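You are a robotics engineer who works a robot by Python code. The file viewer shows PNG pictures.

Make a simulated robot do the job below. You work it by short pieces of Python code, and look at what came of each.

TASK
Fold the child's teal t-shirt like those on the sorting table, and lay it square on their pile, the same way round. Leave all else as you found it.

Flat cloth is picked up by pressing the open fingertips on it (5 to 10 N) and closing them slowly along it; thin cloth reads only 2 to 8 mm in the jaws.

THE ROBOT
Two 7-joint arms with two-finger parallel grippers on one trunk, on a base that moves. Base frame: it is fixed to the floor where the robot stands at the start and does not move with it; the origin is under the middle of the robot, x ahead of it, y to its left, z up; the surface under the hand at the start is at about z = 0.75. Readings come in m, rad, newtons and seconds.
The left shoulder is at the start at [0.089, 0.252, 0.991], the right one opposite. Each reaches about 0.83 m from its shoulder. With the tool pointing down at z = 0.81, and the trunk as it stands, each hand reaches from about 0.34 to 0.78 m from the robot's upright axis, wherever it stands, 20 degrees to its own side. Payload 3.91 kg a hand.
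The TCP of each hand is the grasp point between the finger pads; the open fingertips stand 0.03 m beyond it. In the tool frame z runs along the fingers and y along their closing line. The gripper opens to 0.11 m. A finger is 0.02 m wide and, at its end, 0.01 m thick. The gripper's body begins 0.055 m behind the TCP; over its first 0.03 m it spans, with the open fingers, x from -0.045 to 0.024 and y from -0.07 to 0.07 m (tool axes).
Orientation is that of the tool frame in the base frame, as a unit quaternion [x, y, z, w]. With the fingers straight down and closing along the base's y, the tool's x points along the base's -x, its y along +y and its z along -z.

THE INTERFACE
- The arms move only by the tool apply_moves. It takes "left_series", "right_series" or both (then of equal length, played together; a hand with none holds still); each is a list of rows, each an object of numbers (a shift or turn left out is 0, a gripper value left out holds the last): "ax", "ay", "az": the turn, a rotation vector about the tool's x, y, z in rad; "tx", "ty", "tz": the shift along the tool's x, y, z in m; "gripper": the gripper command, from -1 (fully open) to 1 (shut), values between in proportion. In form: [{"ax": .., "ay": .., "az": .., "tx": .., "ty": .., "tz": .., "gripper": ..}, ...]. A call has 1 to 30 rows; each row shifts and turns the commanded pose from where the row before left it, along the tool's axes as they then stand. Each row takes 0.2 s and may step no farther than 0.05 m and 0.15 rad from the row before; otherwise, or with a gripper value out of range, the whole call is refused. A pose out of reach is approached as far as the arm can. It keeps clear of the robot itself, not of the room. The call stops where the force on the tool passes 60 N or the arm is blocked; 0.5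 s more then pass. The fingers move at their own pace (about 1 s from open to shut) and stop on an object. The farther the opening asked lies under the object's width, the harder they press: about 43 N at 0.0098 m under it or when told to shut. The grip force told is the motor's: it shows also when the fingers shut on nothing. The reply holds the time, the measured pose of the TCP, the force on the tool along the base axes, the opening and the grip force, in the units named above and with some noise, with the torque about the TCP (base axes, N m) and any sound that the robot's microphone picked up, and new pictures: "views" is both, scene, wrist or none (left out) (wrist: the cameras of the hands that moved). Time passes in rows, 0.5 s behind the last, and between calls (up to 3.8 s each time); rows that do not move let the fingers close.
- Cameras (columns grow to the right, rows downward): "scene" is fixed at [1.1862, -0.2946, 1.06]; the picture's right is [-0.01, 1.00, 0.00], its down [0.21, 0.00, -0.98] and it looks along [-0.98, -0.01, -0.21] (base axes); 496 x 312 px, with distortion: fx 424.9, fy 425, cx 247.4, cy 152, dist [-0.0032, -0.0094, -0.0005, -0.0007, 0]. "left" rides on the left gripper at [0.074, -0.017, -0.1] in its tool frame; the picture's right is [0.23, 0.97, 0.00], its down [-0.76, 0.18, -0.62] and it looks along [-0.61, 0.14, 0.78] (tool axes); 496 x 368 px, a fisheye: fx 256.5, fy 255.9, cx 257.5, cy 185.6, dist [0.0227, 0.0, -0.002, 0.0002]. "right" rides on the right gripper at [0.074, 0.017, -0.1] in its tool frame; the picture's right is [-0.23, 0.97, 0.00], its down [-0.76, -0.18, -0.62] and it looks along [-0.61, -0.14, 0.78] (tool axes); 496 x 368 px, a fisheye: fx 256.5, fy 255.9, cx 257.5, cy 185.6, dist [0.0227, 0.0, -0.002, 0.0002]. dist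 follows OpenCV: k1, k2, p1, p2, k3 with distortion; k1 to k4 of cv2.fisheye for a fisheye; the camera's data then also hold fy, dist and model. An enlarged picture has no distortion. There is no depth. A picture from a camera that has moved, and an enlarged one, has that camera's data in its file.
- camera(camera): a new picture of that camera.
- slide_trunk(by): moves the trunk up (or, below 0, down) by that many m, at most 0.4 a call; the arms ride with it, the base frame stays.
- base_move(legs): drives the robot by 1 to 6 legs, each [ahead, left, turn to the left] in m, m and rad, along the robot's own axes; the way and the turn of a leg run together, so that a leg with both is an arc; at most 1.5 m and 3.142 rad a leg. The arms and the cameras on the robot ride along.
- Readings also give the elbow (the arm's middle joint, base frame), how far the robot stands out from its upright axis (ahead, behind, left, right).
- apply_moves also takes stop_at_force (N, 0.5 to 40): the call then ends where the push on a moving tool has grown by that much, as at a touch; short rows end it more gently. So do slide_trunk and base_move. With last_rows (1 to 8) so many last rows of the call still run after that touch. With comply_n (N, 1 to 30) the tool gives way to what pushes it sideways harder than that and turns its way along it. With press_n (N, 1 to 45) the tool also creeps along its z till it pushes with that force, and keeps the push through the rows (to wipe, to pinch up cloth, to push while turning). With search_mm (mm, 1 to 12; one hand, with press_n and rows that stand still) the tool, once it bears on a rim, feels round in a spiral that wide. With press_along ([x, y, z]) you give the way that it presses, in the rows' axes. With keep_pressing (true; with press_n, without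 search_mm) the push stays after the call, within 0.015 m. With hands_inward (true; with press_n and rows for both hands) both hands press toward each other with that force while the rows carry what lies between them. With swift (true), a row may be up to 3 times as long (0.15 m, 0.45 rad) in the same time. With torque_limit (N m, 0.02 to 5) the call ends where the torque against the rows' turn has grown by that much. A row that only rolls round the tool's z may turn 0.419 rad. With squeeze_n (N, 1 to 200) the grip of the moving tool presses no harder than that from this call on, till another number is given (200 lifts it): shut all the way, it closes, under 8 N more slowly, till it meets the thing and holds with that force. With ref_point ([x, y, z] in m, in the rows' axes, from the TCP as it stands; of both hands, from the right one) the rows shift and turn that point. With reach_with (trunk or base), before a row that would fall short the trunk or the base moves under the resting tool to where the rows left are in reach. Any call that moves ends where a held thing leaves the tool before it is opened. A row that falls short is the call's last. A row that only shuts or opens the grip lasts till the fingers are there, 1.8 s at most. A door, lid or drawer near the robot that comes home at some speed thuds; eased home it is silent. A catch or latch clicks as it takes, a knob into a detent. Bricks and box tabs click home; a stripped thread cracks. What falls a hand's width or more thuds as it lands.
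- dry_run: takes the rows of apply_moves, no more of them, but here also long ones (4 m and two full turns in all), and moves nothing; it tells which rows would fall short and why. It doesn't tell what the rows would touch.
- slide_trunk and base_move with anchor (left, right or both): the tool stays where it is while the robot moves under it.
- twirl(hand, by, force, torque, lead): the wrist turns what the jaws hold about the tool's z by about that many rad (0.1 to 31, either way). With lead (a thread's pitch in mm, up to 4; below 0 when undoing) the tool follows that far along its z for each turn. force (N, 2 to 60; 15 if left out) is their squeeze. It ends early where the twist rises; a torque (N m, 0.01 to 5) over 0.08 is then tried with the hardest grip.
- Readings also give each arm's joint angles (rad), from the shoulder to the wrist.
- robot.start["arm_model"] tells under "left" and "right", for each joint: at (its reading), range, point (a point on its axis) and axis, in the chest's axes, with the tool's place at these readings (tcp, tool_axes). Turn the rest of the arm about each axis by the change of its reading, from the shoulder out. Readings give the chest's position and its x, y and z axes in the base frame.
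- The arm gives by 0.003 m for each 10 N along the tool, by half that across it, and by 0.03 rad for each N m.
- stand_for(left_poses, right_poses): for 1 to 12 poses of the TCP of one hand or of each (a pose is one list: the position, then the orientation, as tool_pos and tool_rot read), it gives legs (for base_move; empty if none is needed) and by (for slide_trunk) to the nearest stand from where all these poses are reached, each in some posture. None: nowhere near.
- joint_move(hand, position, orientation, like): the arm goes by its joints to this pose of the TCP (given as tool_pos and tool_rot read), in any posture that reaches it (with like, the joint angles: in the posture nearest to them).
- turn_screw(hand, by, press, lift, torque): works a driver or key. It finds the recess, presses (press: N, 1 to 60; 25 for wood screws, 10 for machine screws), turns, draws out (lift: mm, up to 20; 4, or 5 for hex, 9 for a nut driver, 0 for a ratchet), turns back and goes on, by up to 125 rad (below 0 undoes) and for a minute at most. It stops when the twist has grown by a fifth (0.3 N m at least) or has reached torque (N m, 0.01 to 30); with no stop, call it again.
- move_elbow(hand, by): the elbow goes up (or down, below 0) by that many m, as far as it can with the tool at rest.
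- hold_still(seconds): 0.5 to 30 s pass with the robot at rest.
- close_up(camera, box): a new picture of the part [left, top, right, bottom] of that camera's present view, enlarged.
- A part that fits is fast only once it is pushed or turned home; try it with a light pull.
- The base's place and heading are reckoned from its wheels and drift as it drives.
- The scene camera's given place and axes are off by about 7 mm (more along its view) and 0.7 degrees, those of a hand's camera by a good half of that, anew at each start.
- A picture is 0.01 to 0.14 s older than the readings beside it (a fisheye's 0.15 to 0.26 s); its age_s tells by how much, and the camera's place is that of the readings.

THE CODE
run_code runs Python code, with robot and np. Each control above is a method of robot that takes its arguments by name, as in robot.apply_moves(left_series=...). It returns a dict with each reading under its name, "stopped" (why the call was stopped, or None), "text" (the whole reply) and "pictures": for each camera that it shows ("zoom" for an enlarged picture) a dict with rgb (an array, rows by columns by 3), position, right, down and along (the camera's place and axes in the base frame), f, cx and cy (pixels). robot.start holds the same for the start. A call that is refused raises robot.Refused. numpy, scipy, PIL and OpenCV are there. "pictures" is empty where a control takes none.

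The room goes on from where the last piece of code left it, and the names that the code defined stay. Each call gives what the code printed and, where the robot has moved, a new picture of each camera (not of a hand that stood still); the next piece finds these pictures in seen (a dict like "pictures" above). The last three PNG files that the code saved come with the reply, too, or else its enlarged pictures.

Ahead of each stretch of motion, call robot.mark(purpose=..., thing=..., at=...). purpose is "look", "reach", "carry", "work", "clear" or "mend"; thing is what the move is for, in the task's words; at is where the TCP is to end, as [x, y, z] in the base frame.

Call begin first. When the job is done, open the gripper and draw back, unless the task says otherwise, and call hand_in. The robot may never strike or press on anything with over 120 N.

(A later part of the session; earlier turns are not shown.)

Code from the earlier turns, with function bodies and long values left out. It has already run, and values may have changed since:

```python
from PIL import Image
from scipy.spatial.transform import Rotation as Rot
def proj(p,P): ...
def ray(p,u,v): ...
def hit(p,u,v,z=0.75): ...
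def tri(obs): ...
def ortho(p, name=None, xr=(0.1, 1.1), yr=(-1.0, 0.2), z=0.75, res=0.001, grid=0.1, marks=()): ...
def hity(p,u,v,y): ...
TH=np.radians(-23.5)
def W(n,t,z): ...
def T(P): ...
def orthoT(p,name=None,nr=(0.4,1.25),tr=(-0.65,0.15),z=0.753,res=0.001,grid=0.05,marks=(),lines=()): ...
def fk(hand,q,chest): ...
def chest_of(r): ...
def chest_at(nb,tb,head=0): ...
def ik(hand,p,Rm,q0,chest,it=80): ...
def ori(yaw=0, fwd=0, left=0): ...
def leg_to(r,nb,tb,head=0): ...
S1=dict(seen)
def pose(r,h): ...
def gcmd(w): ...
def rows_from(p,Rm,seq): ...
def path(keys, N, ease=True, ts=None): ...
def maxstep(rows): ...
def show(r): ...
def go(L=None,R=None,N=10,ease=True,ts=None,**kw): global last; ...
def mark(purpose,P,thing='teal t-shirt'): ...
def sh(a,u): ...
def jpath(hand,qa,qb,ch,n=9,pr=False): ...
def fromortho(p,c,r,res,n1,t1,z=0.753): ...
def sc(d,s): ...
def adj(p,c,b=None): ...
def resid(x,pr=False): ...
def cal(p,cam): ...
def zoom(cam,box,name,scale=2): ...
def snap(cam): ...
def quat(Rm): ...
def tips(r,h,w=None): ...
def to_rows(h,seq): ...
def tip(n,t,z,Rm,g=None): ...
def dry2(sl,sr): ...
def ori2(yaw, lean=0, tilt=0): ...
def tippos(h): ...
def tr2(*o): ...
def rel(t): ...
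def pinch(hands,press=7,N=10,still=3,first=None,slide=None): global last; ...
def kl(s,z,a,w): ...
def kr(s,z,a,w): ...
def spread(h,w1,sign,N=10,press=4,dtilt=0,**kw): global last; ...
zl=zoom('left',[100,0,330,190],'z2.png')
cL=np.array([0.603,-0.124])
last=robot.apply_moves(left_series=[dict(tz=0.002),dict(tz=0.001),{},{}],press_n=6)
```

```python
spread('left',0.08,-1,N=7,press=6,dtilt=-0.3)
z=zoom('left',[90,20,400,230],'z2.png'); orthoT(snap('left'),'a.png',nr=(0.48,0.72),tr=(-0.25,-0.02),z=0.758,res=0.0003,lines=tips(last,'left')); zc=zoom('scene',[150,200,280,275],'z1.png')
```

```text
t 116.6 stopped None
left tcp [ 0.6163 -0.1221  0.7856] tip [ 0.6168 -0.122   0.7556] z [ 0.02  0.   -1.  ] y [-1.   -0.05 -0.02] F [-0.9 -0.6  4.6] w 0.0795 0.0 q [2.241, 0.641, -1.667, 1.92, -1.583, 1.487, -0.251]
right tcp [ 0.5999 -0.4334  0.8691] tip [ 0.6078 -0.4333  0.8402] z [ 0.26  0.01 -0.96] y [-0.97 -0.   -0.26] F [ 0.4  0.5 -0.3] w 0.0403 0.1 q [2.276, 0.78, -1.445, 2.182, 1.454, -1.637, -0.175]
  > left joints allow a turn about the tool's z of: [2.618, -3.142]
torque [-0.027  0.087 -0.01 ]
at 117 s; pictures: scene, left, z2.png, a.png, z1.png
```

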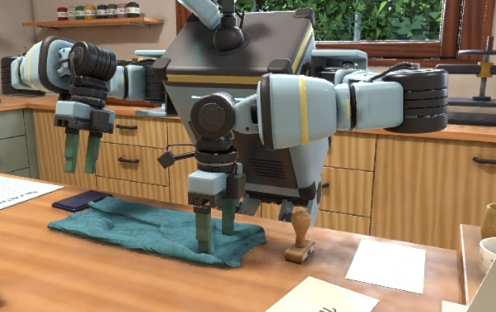

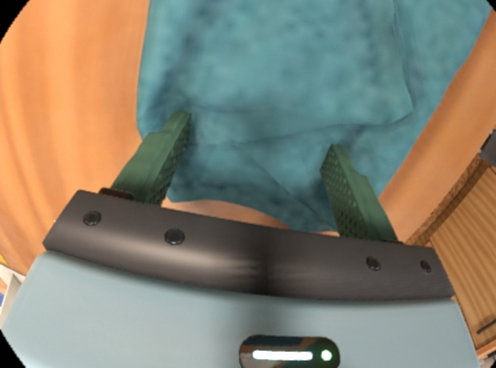

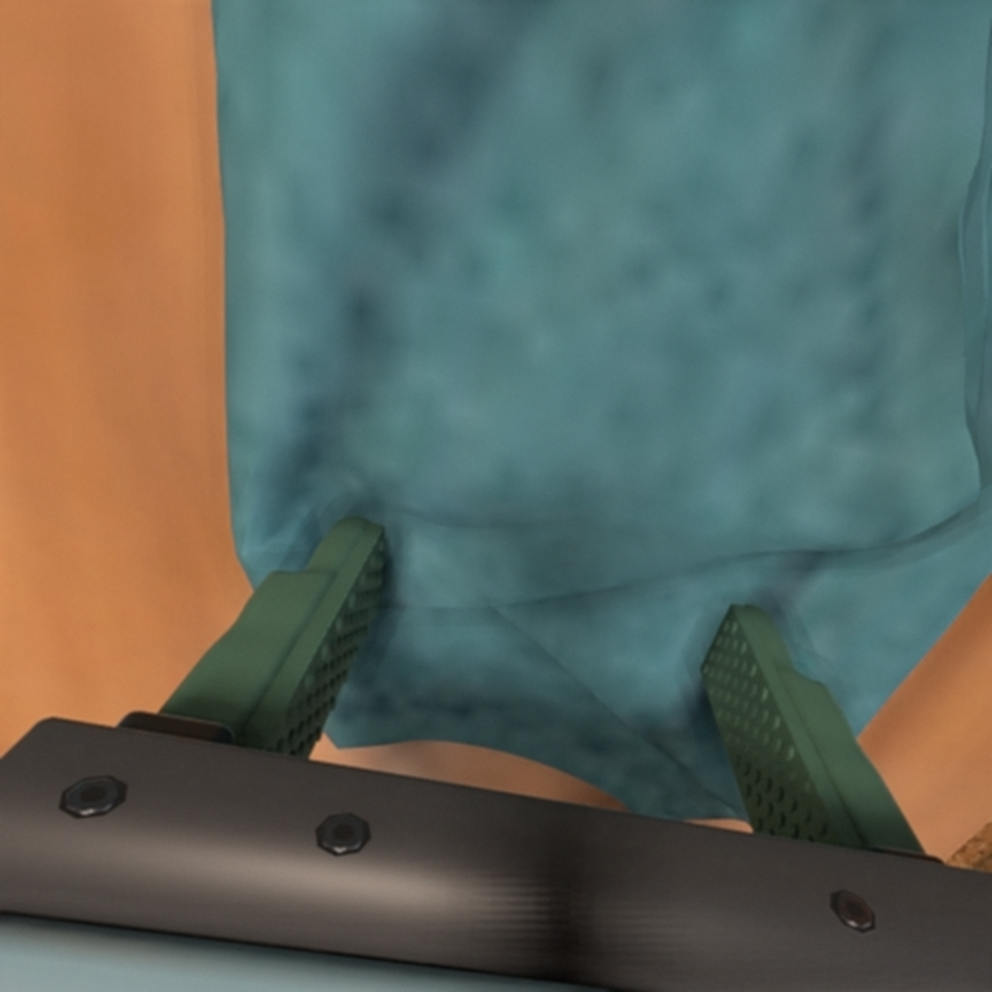

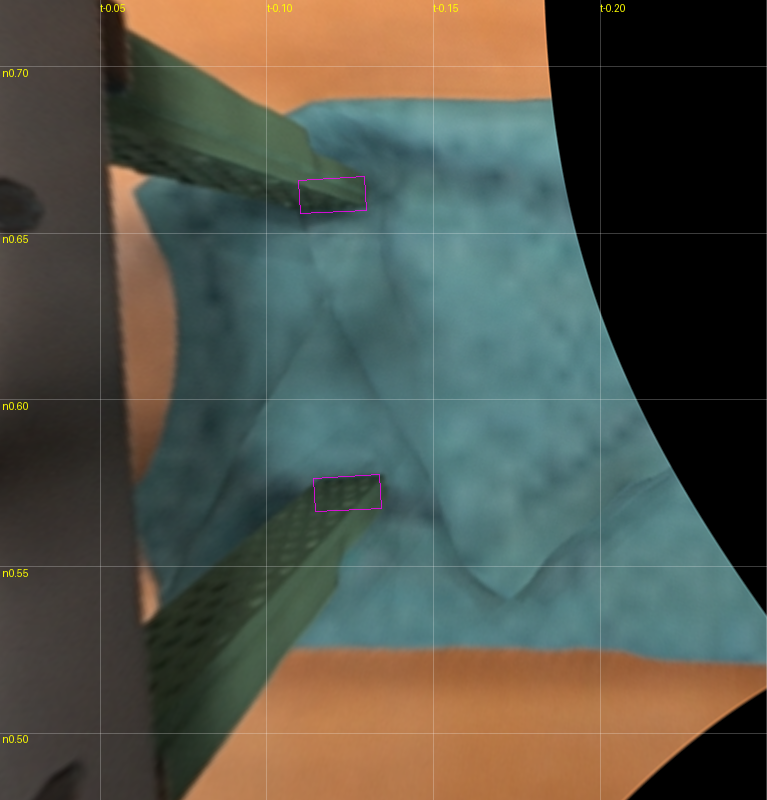

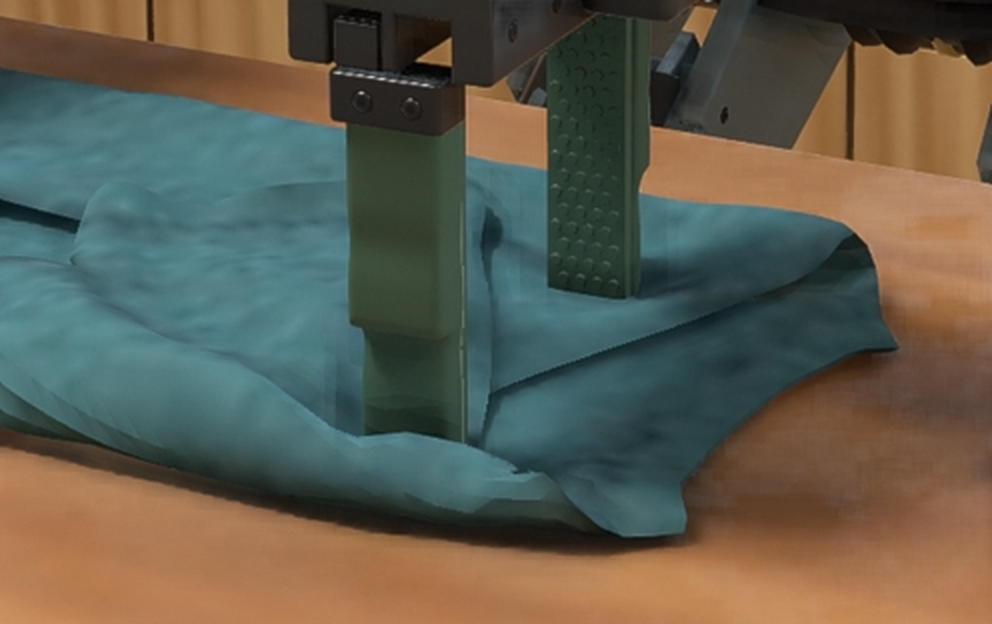

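```python
zst=zoom('scene',[270,195,335,275],'z1.png')
Lx=cal(S1['left'],'left'); Image.fromarray(Lx['rgb'][100:170,400:470]).resize((700,700),Image.BICUBIC).save('z2.png')
def dry_at(stand,sl,sr,start=None):
    # what a dry run would say from another stand: map the targets into the present one
    x,y,h=last['robot x, y, heading']; G=W(stand[0],stand[1],0); Rz=Rot.from_euler('z',h-(TH+np.radians(stand[2]))).as_matrix()
    f=lambda s:(Rz@(s[0]-G)+[x,y,0],Rz@s[1])
    a={}
    if sl: a['left_series']=to_rows('left',[f(s) for s in sl])
    if sr: a['right_series']=to_rows('right',[f(s) for s in sr])
    return robot.dry_run(**a)['text']
sl=[tip(0.55,-0.25,0.88,ori2(130,0)),tip(0.548,-0.41,0.85,ori2(180,15)),tip(0.548,-0.41,0.755,ori2(180,15)),tip(0.548,-0.26,0.90,ori2(180,18,-10)),tip(0.548,-0.10,0.78,ori2(180,22,-20)),tip(0.55,-0.10,0.76,ori2(180,15,0)),tip(0.56,-0.2,0.98,ori2(180,15,0))]
sr=[tip(0.70,-0.5,0.88,ori2(130,0)),tip(0.657,-0.41,0.85,ori2(180,-10)),tip(0.657,-0.41,0.755,ori2(180,-10)),tip(0.657,-0.26,0.90,ori2(180,-8,-10)),tip(0.657,-0.10,0.78,ori2(180,-5,-20)),tip(0.66,-0.10,0.76,ori2(180,-10,0)),tip(0.67,-0.2,0.98,ori2(180,-10,0))]
for stand in[(0.125,-0.272,0.7),(0.13,-0.27,20),(0.15,-0.35,25),(0.17,-0.42,35),(0.15,-0.25,30),(0.13,-0.12,0),(0.15,-0.15,10)]:
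    print(stand,dry_at(stand,sl,sr))
```

```text
(0.125, -0.272, 0.7) right hand would fall short: row 5, 6, 7 (row 5: the arm would meet the robot's body; short by 0.142 m and 0.122 rad; the last pose is in reach with the trunk moved by 0.05 m; with reach_with the robot looks for a place from which the rows are in reach)
(0.13, -0.27, 20) left hand would fall short: row 2, 3, 4, 7 (row 2: the arm would meet the robot's body; short by 0.144 m and 0.803 rad; the last pose is in reach with the trunk moved by 0.1 m; with reach_with the robot looks for a place from which the rows are in reach)
(0.15, -0.35, 25) left hand would fall short: row 2, 3, 4 (row 2: the arm would meet the robot's body; short by 0.082 m and 0.454 rad; another posture of the arm reaches the last pose; with reach_with the robot looks for a place from which the rows are in reach)
(0.17, -0.42, 35) left hand would fall short: row 2, 3, 4 (row 2: the arm would meet the robot's body; short by 0.07 m and 0.384 rad; another posture of the arm reaches the last pose; with reach_with the robot looks for a place from which the rows are in reach)
(0.15, -0.25, 30) left hand would fall short: row 1, 2, 3, 4, 7 (row 1: the arm would meet the robot's body; short by 0.068 m and 0.017 rad; the last pose is in reach with the trunk moved by 0.25 m; with reach_with the robot looks for a place from which the rows are in reach)
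(0.13, -0.12, 0) left hand would fall short: row 2, 3, 4, 7 (row 2: the arm would meet the robot's body; short by 0.152 m and 0.855 rad; the last pose is in reach with the trunk moved by 0.1 m; with reach_with the robot looks for a place from which the rows are in reach)
(0.15, -0.15, 10) left hand would fall short: row 1, 2, 3, 4, 7 (row 1: the arm would meet the robot's body; short by 0.032 m and 0.052 rad; the last pose is in reach with the trunk moved by 0.2 m; with reach_with the robot looks for a place from which the rows are in reach)
at 117 s; pictures: scene, z1.png, z2.png
```

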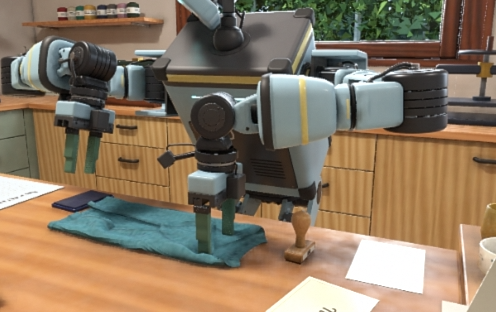

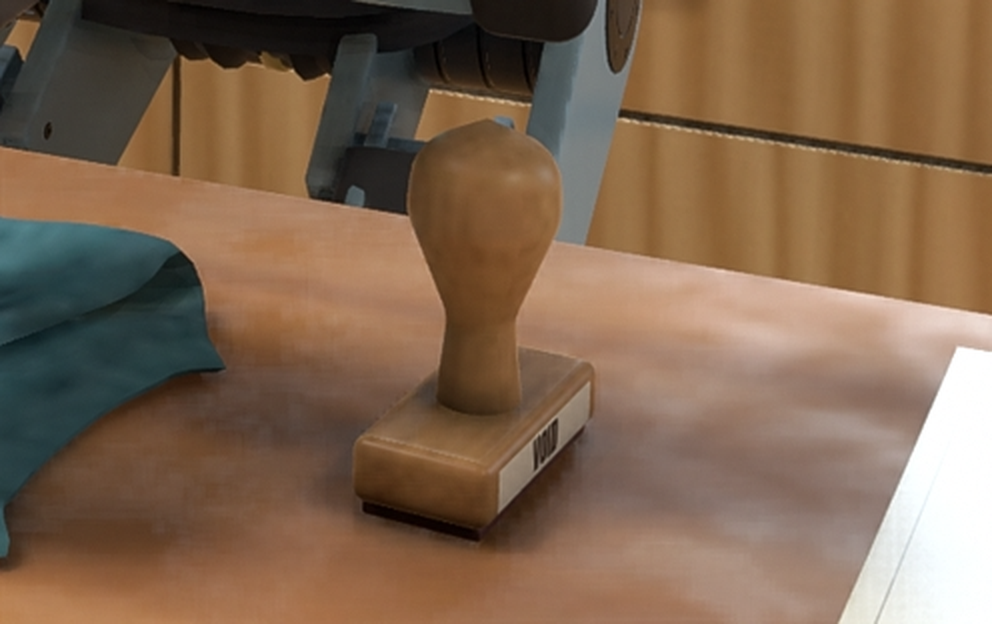

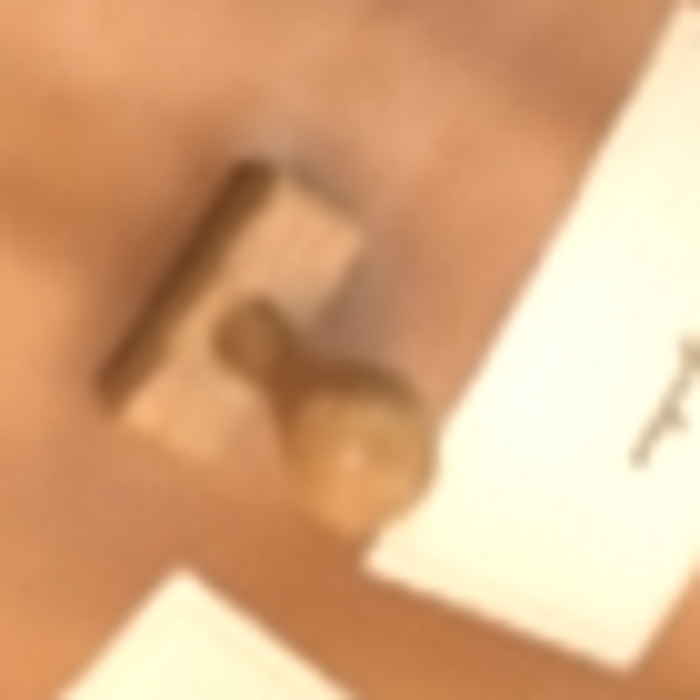

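```python
Xk,e=tri([(zst,486/2,195/2),(Lx,435.5,144.5)]); KN=T(Xk); print(KN,e, np.linalg.norm(Xk-zst['position'])*38/zst['f'])
BOX=[((-0.012,0.012),(-0.03,0.03),(-0.055,0.03)),((-0.028,0.026),(-0.072,0.072),(-0.11,-0.055)),((-0.047,0.0),(-0.025,0.025),(-0.10,-0.055)),((-0.045,0.045),(-0.045,0.045),(-0.24,-0.105)),((0.04,0.105),(-0.04,0.04),(-0.135,-0.085))]
def clear(s,P=None,rad=0.015):
    P=Xk if P is None else P; q=s[1].T@(P-s[0])
    return round(min(np.linalg.norm(np.maximum(0,np.maximum(np.array(b)[:,0]-q,q-np.array(b)[:,1]))) for b in BOX)-rad,3)
for lean in(10,15,22):
    print(lean,[clear(tip(0.548,-0.103,0.775,ori2(180,lean,-a))) for a in(0,15,20,25,30,35)],[clear(tip(0.657,-0.103,0.775,ori2(180,lean-25,-a))) for a in(0,20,35)])
sl=[tip(0.56,-0.25,0.88,ori2(130,0)),tip(0.548,-0.41,0.85,ori2(180,14)),tip(0.548,-0.412,0.755,ori2(180,14)),tip(0.548,-0.39,0.83,ori2(180,14,-3)),tip(0.548,-0.33,0.875,ori2(180,16,-8))]
sr=[tip(0.70,-0.47,0.88,ori2(130,0)),tip(0.657,-0.41,0.85,ori2(180,-10)),tip(0.657,-0.412,0.755,ori2(180,-10)),tip(0.657,-0.39,0.83,ori2(180,-10,-3)),tip(0.657,-0.33,0.875,ori2(180,-8,-8))]
print(dry_at((0.1258,-0.2725,0.754),sl,sr))
for tb in(-0.16,-0.13,-0.11):
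    d=tb+0.2725
    sl2=[tip(0.56,-0.25+d,0.88,ori2(130,0)),tip(0.548,-0.33+d,0.875,ori2(180,16,-8)),tip(0.548,-0.10,0.775,ori2(180,20,-22)),tip(0.548,-0.08,0.80,ori2(180,20,-15)),tip(0.55,-0.105,0.76,ori2(180,14,0)),tip(0.56,-0.17,0.98,ori2(180,14,0))]
    sr2=[tip(0.70,-0.47+d,0.88,ori2(130,0)),tip(0.657,-0.33+d,0.875,ori2(180,-8,-8)),tip(0.657,-0.10,0.775,ori2(180,-5,-22)),tip(0.657,-0.08,0.80,ori2(180,-5,-15)),tip(0.66,-0.105,0.76,ori2(180,-10,0)),tip(0.67,-0.17,0.98,ori2(180,-10,0))]
    print(tb,dry_at((0.1258,tb,0.754),sl2,sr2))
```

```text
[0.58434052 0.01419315 0.80866807] [array([-0.1,  0.2]), array([ 0.1, -0. ])] 0.015958963855501534
10 [np.float64(0.06), np.float64(0.033), np.float64(0.025), np.float64(0.018), np.float64(0.013), np.float64(0.012)] [np.float64(0.084), np.float64(0.06), np.float64(0.053)]
15 [np.float64(0.064), np.float64(0.038), np.float64(0.031), np.float64(0.025), np.float64(0.021), np.float64(0.019)] [np.float64(0.078), np.float64(0.053), np.float64(0.045)]
22 [np.float64(0.069), np.float64(0.045), np.float64(0.039), np.float64(0.034), np.float64(0.031), np.float64(0.03)] [np.float64(0.07), np.float64(0.043), np.float64(0.035)]
every row is in reach
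-0.16 left hand would fall short: row 6 (row 6: the arm would meet the robot's body; short by 0.007 m and 0.0 rad; another posture of the arm reaches the last pose; with reach_with the robot looks for a place from which the rows are in reach)
right hand would fall short: row 3, 4 (row 3: the arm would meet the robot's body; short by 0.02 m and 0.035 rad; another posture of the arm reaches the last pose; with reach_with the robot looks for a place from which the rows are in reach)
-0.13 left hand would fall short: row 6 (row 6: the arm would meet the robot's body; short by 0.014 m and 0.0 rad; the last pose is in reach with the trunk moved by 0.05 m; with reach_with the robot looks for a place from which the rows are in reach)
-0.11 left hand would fall short: row 6 (row 6: the arm would meet the robot's body; short by 0.007 m and 0.0 rad; the last pose is in reach with the trunk moved by 0.05 m; with reach_with the robot looks for a place from which the rows are in reach)
at 117 s; pictures: scene
```

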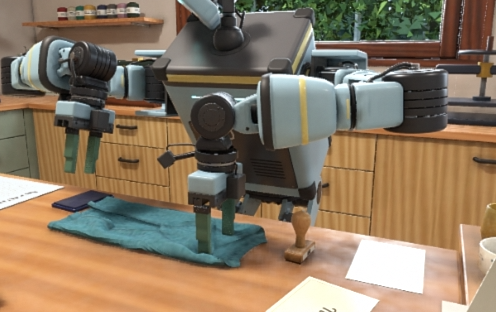

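```python
tl=tippos('left'); hL=np.array([0.547,-0.411]); hR=np.array([0.657,-0.411])
mark('reach',W(*hL,0.80))
kw=dict(L=[tip(tl[0],tl[1],0.80,ori2(95,0,1),gcmd(0.08)),tip(0.575,-0.22,0.86,ori2(135,5),gcmd(0.05)),tip(0.548,-0.385,0.825,ori2(178,14),gcmd(0.034)),tip(*hL,0.772,ori2(180,14),gcmd(0.034))],
 R=[tip(0.63,-0.435,0.85,ori2(102,0,10),gcmd(0.04)),tip(0.675,-0.43,0.85,ori2(145,-7,0),gcmd(0.04)),tip(0.662,-0.413,0.815,ori2(178,-10),gcmd(0.034)),tip(*hR,0.772,ori2(180,-10),gcmd(0.034))],N=21,ts=[0,0.13,0.47,0.85,1])
go(dry=True,**kw); go(**kw)
orthoT(snap('left'),'a.png',nr=(0.48,0.72),tr=(-0.5,-0.3),z=0.756,res=0.0003,lines=tips(last,'left')); orthoT(snap('right'),'b.png',nr=(0.52,0.76),tr=(-0.5,-0.3),z=0.756,res=0.0003,lines=tips(last,'right'))
```

```text
every row is in reach
t 121.3 stopped None
left tcp [ 0.5404 -0.4136  0.7965] tip [ 0.5477 -0.4136  0.7674] z [ 0.24  0.   -0.97] y [ 0. -1. -0.] F [-0.   0.1  1. ] w 0.034 0.2 q [2.32, -0.206, -1.703, 1.606, -1.702, 1.47, 1.82]
right tcp [ 0.6609 -0.4087  0.7994] tip [ 0.6556 -0.4087  0.7699] z [-0.18 -0.   -0.98] y [-0. -1.  0.] F [-0.5 -0.6  0.1] w 0.0337 0.1 q [2.119, 0.536, -1.471, 1.593, 1.656, -1.717, -2.061]
  > left joints allow a turn about the tool's z of: [0.0, -1.222]
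  > right joints allow a turn about the tool's z of: [5.061, -0.873]
at 121 s; pictures: scene, right, left, a.png, b.png
```

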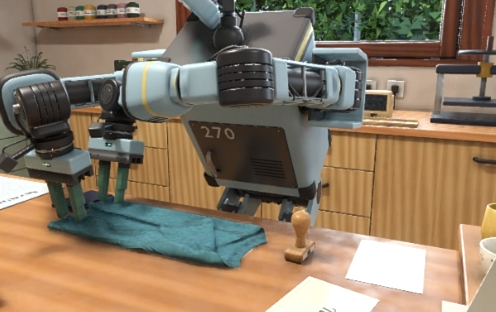

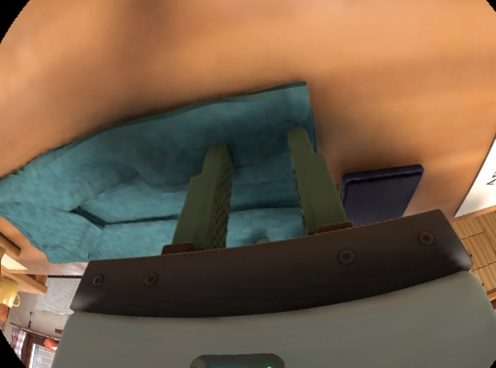

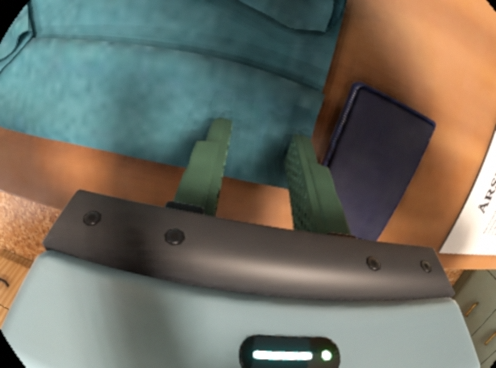

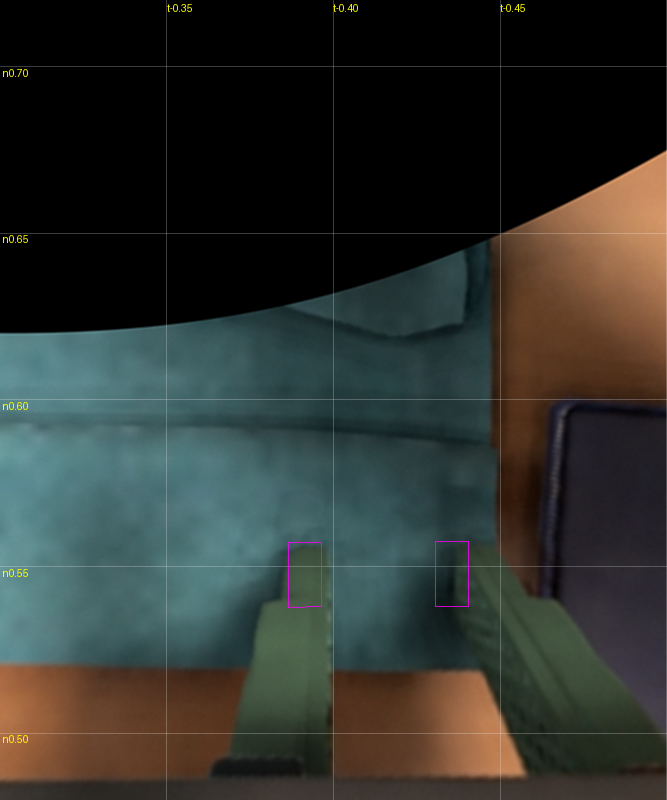

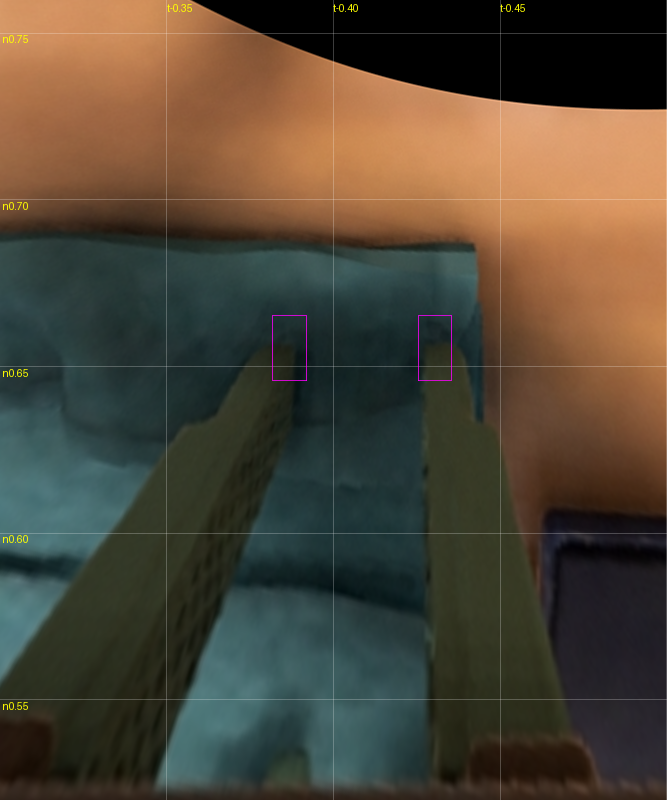

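```python
hL=np.array([0.547,-0.4175]); hR=np.array([0.657,-0.415])
mark('work',W(*hL,0.785))
first={'left':to_rows('left',[tip(*hL,0.762,ori2(180,14))[:2],tip(*hL,0.758,ori2(180,14))[:2]]),'right':to_rows('right',[tip(*hR,0.762,ori2(180,-10))[:2],tip(*hR,0.7575,ori2(180,-10))[:2]])}
pinch(['left','right'],first=first,slide={'left':-0.011,'right':-0.011},N=9,still=4)
z=zoom('right',[170,60,350,210],'z1.png'); z=zoom('left',[170,20,350,210],'z2.png'); z1=zoom('scene',[10,170,170,280],'z3.png')
```

```text
t 122.6 stopped None
left tcp [ 0.5409 -0.4171  0.7855] tip [ 0.5484 -0.4171  0.7565] z [ 0.25  0.   -0.97] y [ 0. -1.  0.] F [0.2 1.7 7.1] w 0.034 0.0 q [2.3, -0.218, -1.723, 1.592, -1.724, 1.454, 1.824]
right tcp [ 0.6621 -0.4159  0.785 ] tip [ 0.657  -0.4159  0.7554] z [-0.17 -0.   -0.99] y [ 0. -1.  0.] F [-0.9  0.7  7.2] w 0.0337 0.1 q [2.091, 0.553, -1.475, 1.602, 1.627, -1.695, -2.077]
  > left joints allow a turn about the tool's z of: [0.175, -1.222]
  > right joints allow a turn about the tool's z of: [5.061, -0.873]
t 125.1 stopped None
left tcp [ 0.5428 -0.4075  0.7848] tip [ 0.5504 -0.4079  0.7558] z [ 0.25 -0.01 -0.97] y [-0.01 -1.    0.01] F [-0.2 -1.8  5.9] w 0.0044 15.8 q [2.302, -0.185, -1.723, 1.637, -1.731, 1.445, 1.829]
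right tcp [ 0.6603 -0.4043  0.7849] tip [ 0.6551 -0.4043  0.7553] z [-0.17 -0.   -0.99] y [-0. -1.  0.] F [-1.1 -1.7  7.4] w 0.0042 43.4 q [2.087, 0.525, -1.471, 1.59, 1.625, -1.698, -2.059]
  > left joints allow a turn about the tool's z of: [1.571, -1.222]
  > right joints allow a turn about the tool's z of: [5.061, -0.873]
at 125 s; pictures: scene, right, left, z1.png, z2.png, z3.png
```

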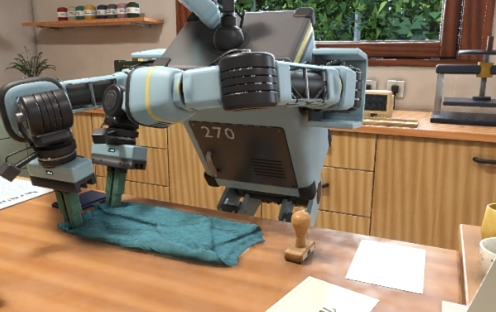

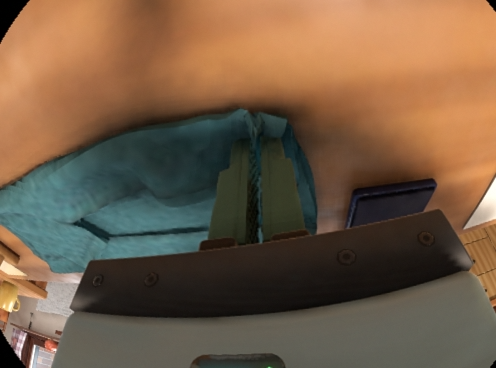

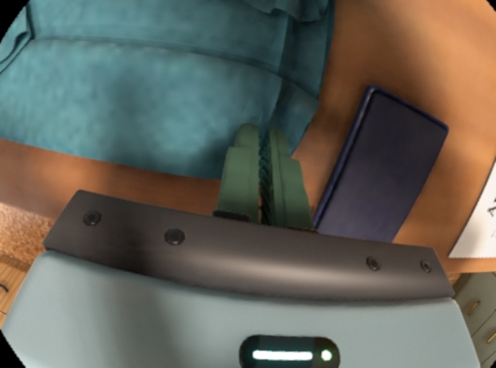

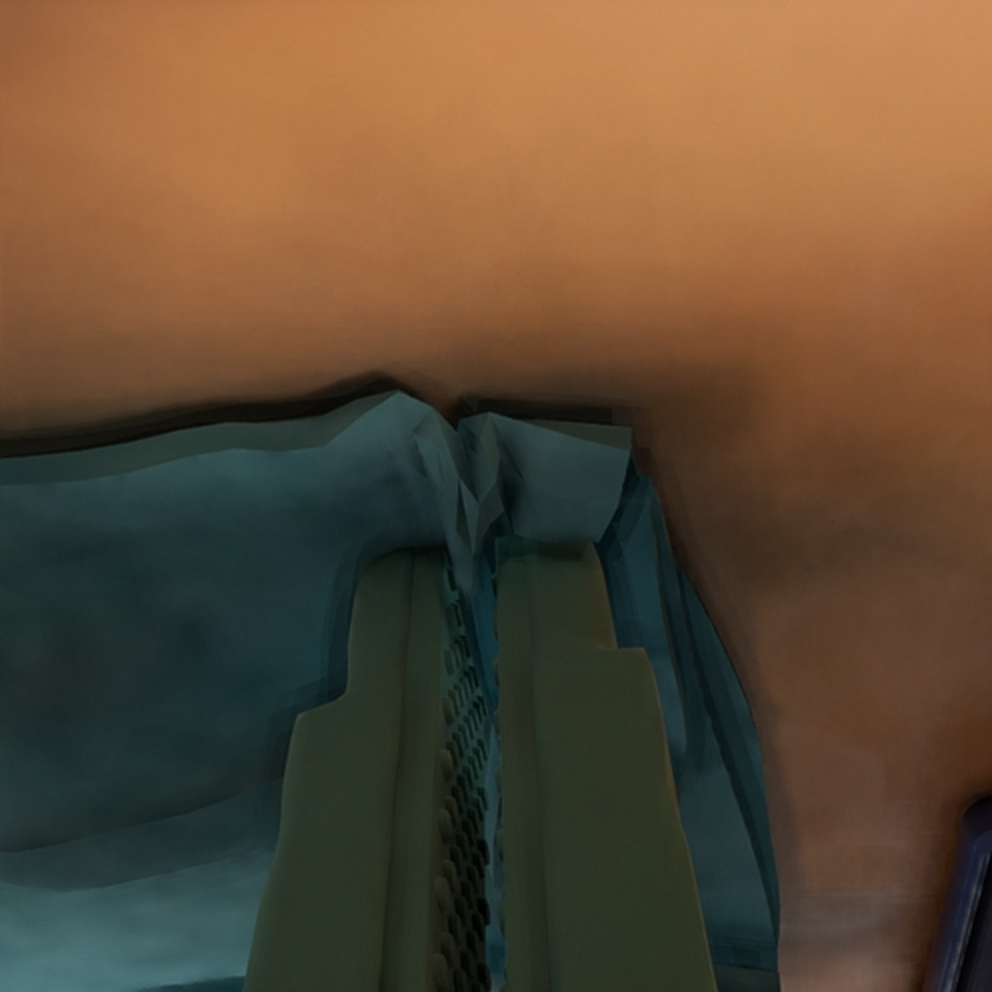

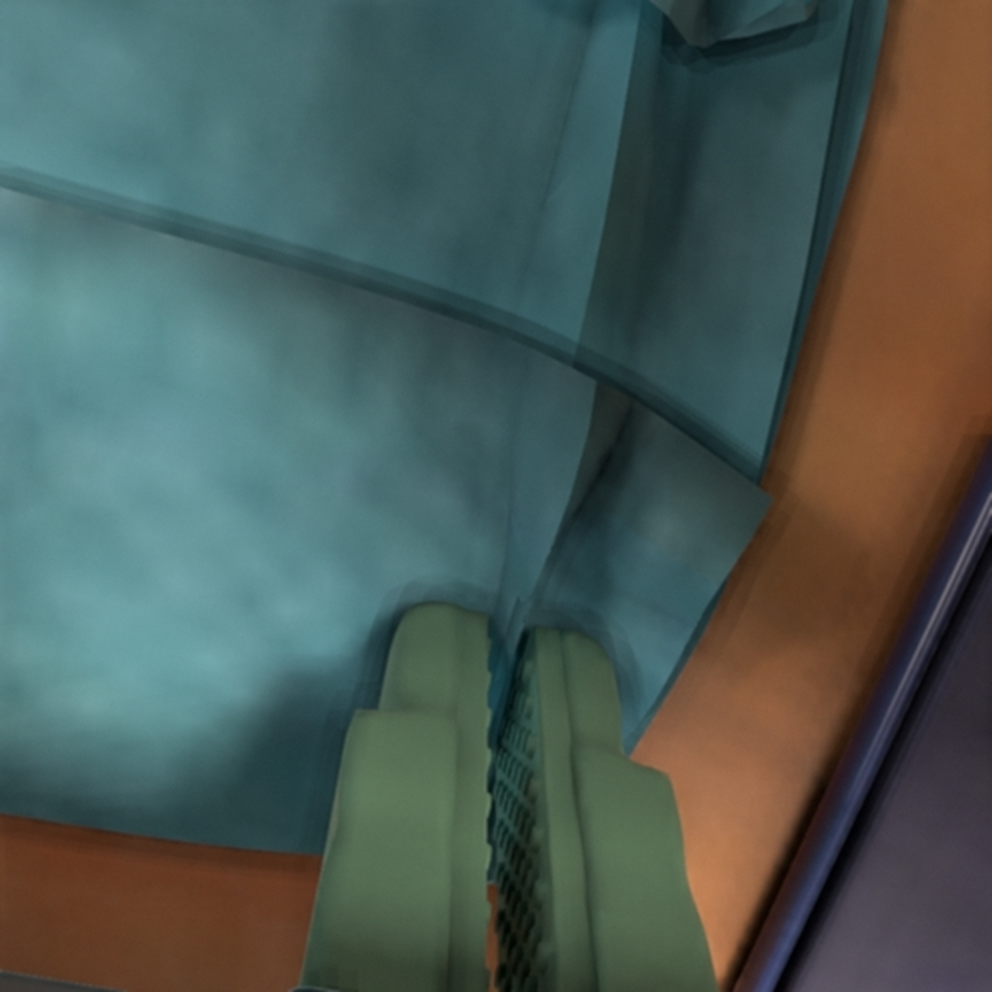

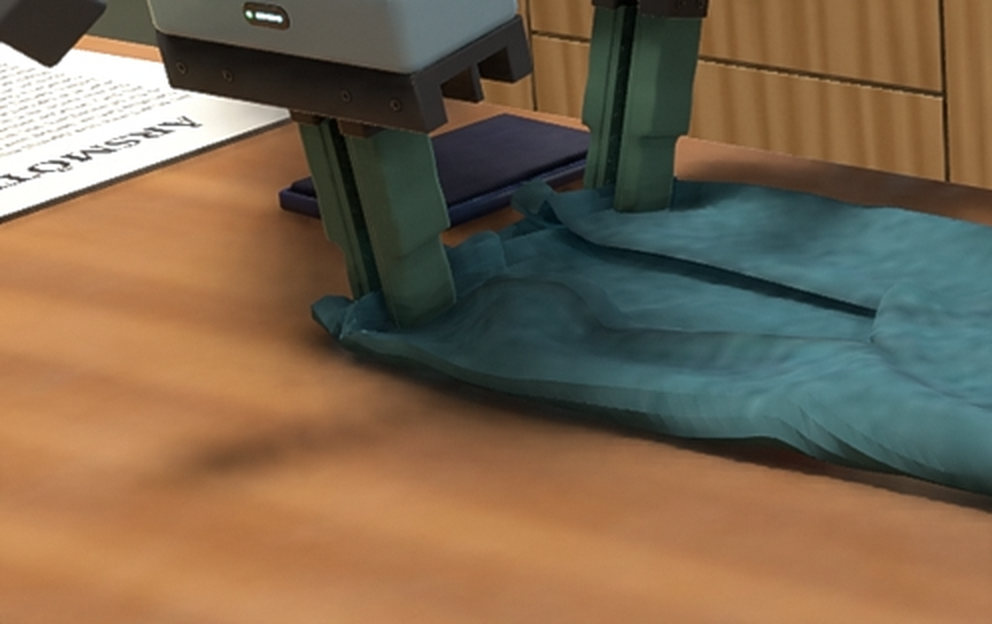

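```python
tl,tr_=tippos('left'),tippos('right')
arc=[(-0.400,0.79,-2),(-0.376,0.835,-6),(-0.335,0.872,-11)]
KL=[tip(0.549,t,z,ori2(180,14+2*i/2,a)) for i,(t,z,a) in enumerate(arc)]
KR=[tip(0.657,t,z,ori2(180,-10+2*i/2,a)) for i,(t,z,a) in enumerate(arc)]
mark('work',KL[-1][0])
kw=dict(L=KL,R=KR,N=9)
go(dry=True,**kw); go(**kw)
z=zoom('right',[60,40,350,260],'z1.png'); z=zoom('left',[60,0,350,240],'z2.png'); z1=zoom('scene',[30,130,290,290],'z3.png')
```

```text
every row is in reach
t 127.5 stopped None
left tcp [ 0.5402 -0.329   0.897 ] tip [ 0.5482 -0.3342  0.8686] z [ 0.27 -0.17 -0.95] y [ 0.01 -0.98  0.18] F [0.  1.  0.3] w 0.0042 14.6 q [2.428, 0.154, -1.504, 1.977, -1.637, 1.473, 1.868]
right tcp [ 0.66   -0.33    0.8993] tip [ 0.6559 -0.3355  0.8701] z [-0.14 -0.18 -0.97] y [ 0.01 -0.98  0.19] F [-0.2 -0.4 -0.2] w 0.0042 42.3 q [2.461, 0.232, -1.676, 1.398, 1.88, -1.799, -1.962]
  > left joints allow a turn about the tool's z of: [4.712, -1.047]
  > right joints allow a turn about the tool's z of: [5.236, -1.047]
at 128 s; pictures: scene, right, left, z1.png, z2.png, z3.png
```

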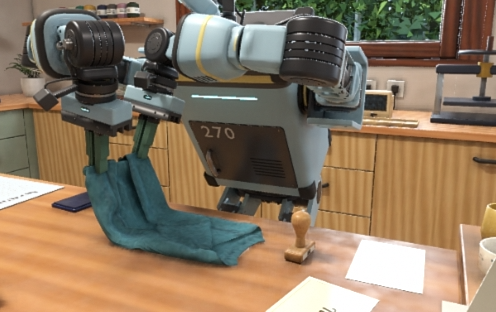

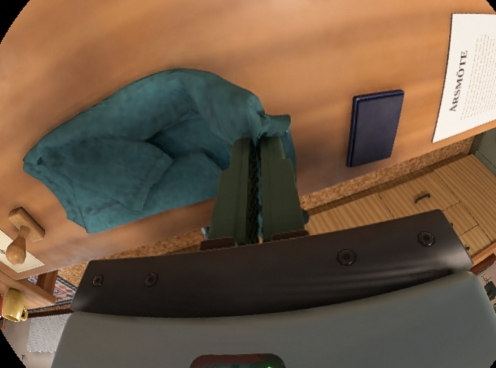

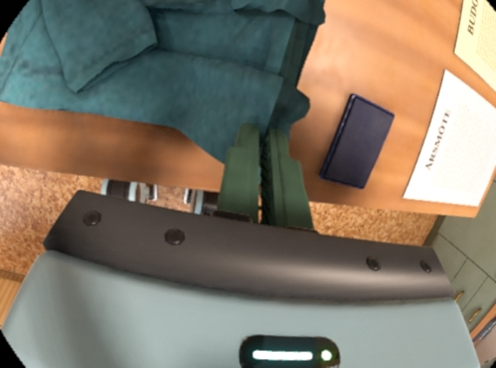

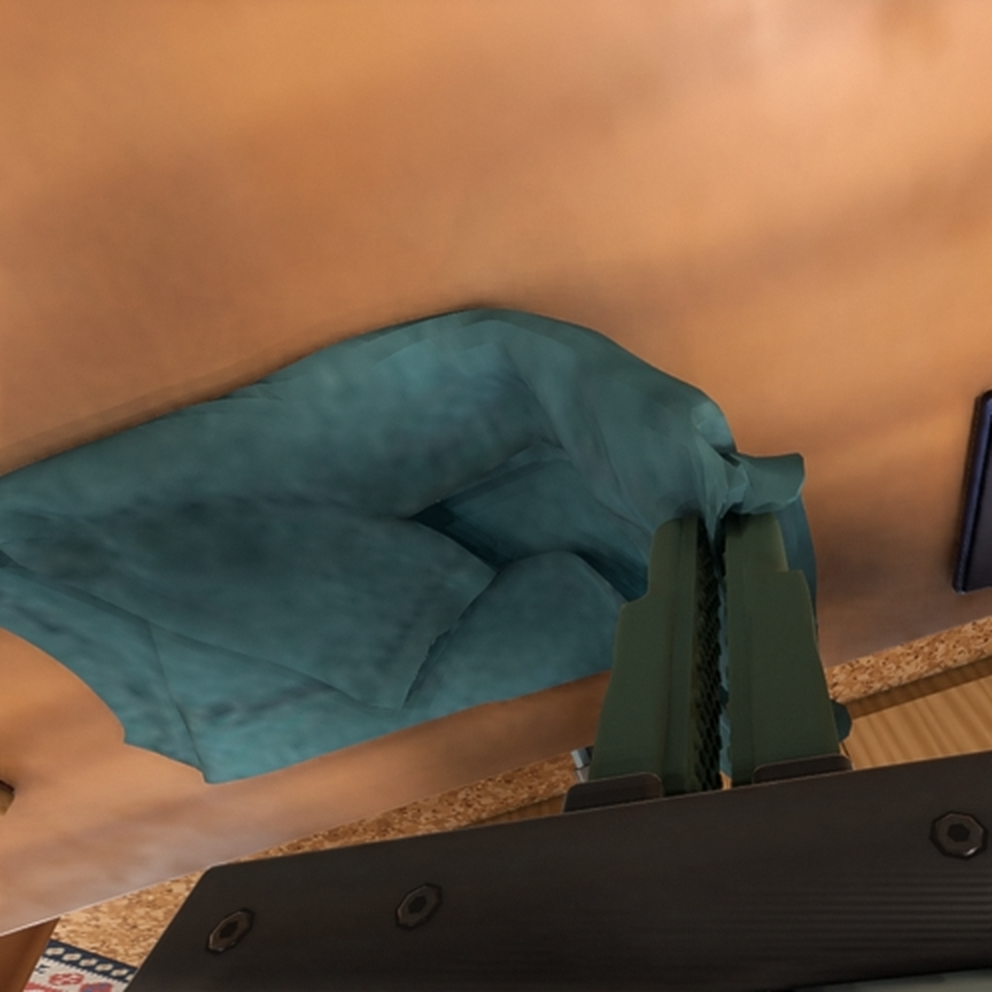

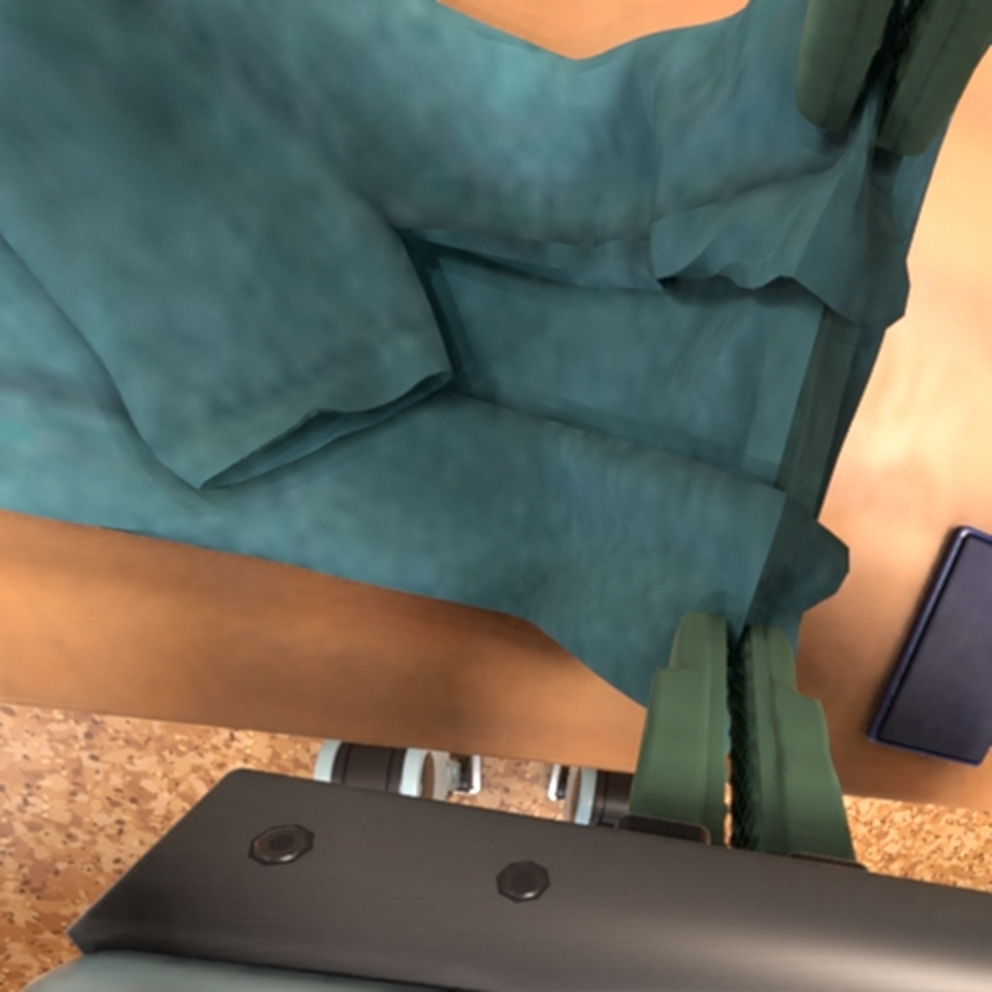

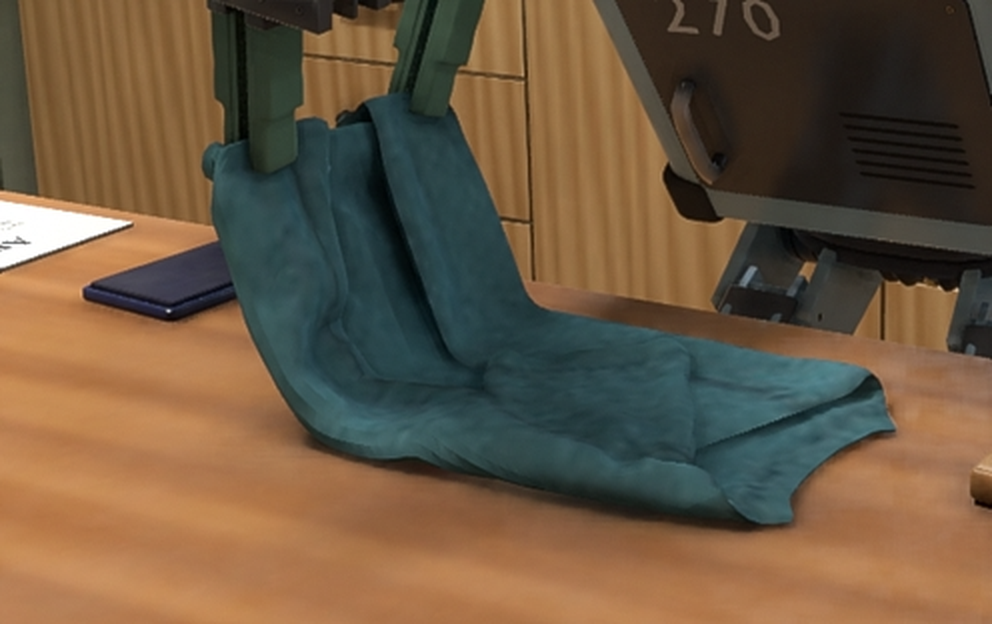

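```python
mark('work',W(0.54,-0.17,0.897))
last=robot.base_move(legs=[[0.002,0.16,0.0]]); show(last); x,y,h=last['robot x, y, heading']; print(T([x,y,0]),np.degrees(h-TH))
z=zoom('right',[60,20,400,260],'z1.png'); orthoT(snap('right'),'b.png',nr=(0.46,0.76),tr=(-0.35,0.05),z=0.755,res=0.0004); z1=zoom('scene',[100,130,330,290],'z3.png')
```

```text
t 129.5 stopped None
left tcp [ 0.5389 -0.1695  0.8979] tip [ 0.547  -0.1747  0.8695] z [ 0.27 -0.17 -0.95] y [ 0.01 -0.98  0.18] F [0.6 0.3 0.4] w 0.0042 14.9 q [2.428, 0.154, -1.504, 1.977, -1.637, 1.473, 1.868]
right tcp [ 0.6616 -0.17    0.9   ] tip [ 0.6575 -0.1756  0.8708] z [-0.14 -0.19 -0.97] y [ 0.01 -0.98  0.19] F [-0.9 -0.  -0.2] w 0.0042 42.6 q [2.461, 0.234, -1.676, 1.398, 1.88, -1.799, -1.963]
[ 0.12802185 -0.1141162   0.        ] 0.40980085622782375
at 130 s; pictures: scene, right, left, z1.png, b.png, z3.png
```

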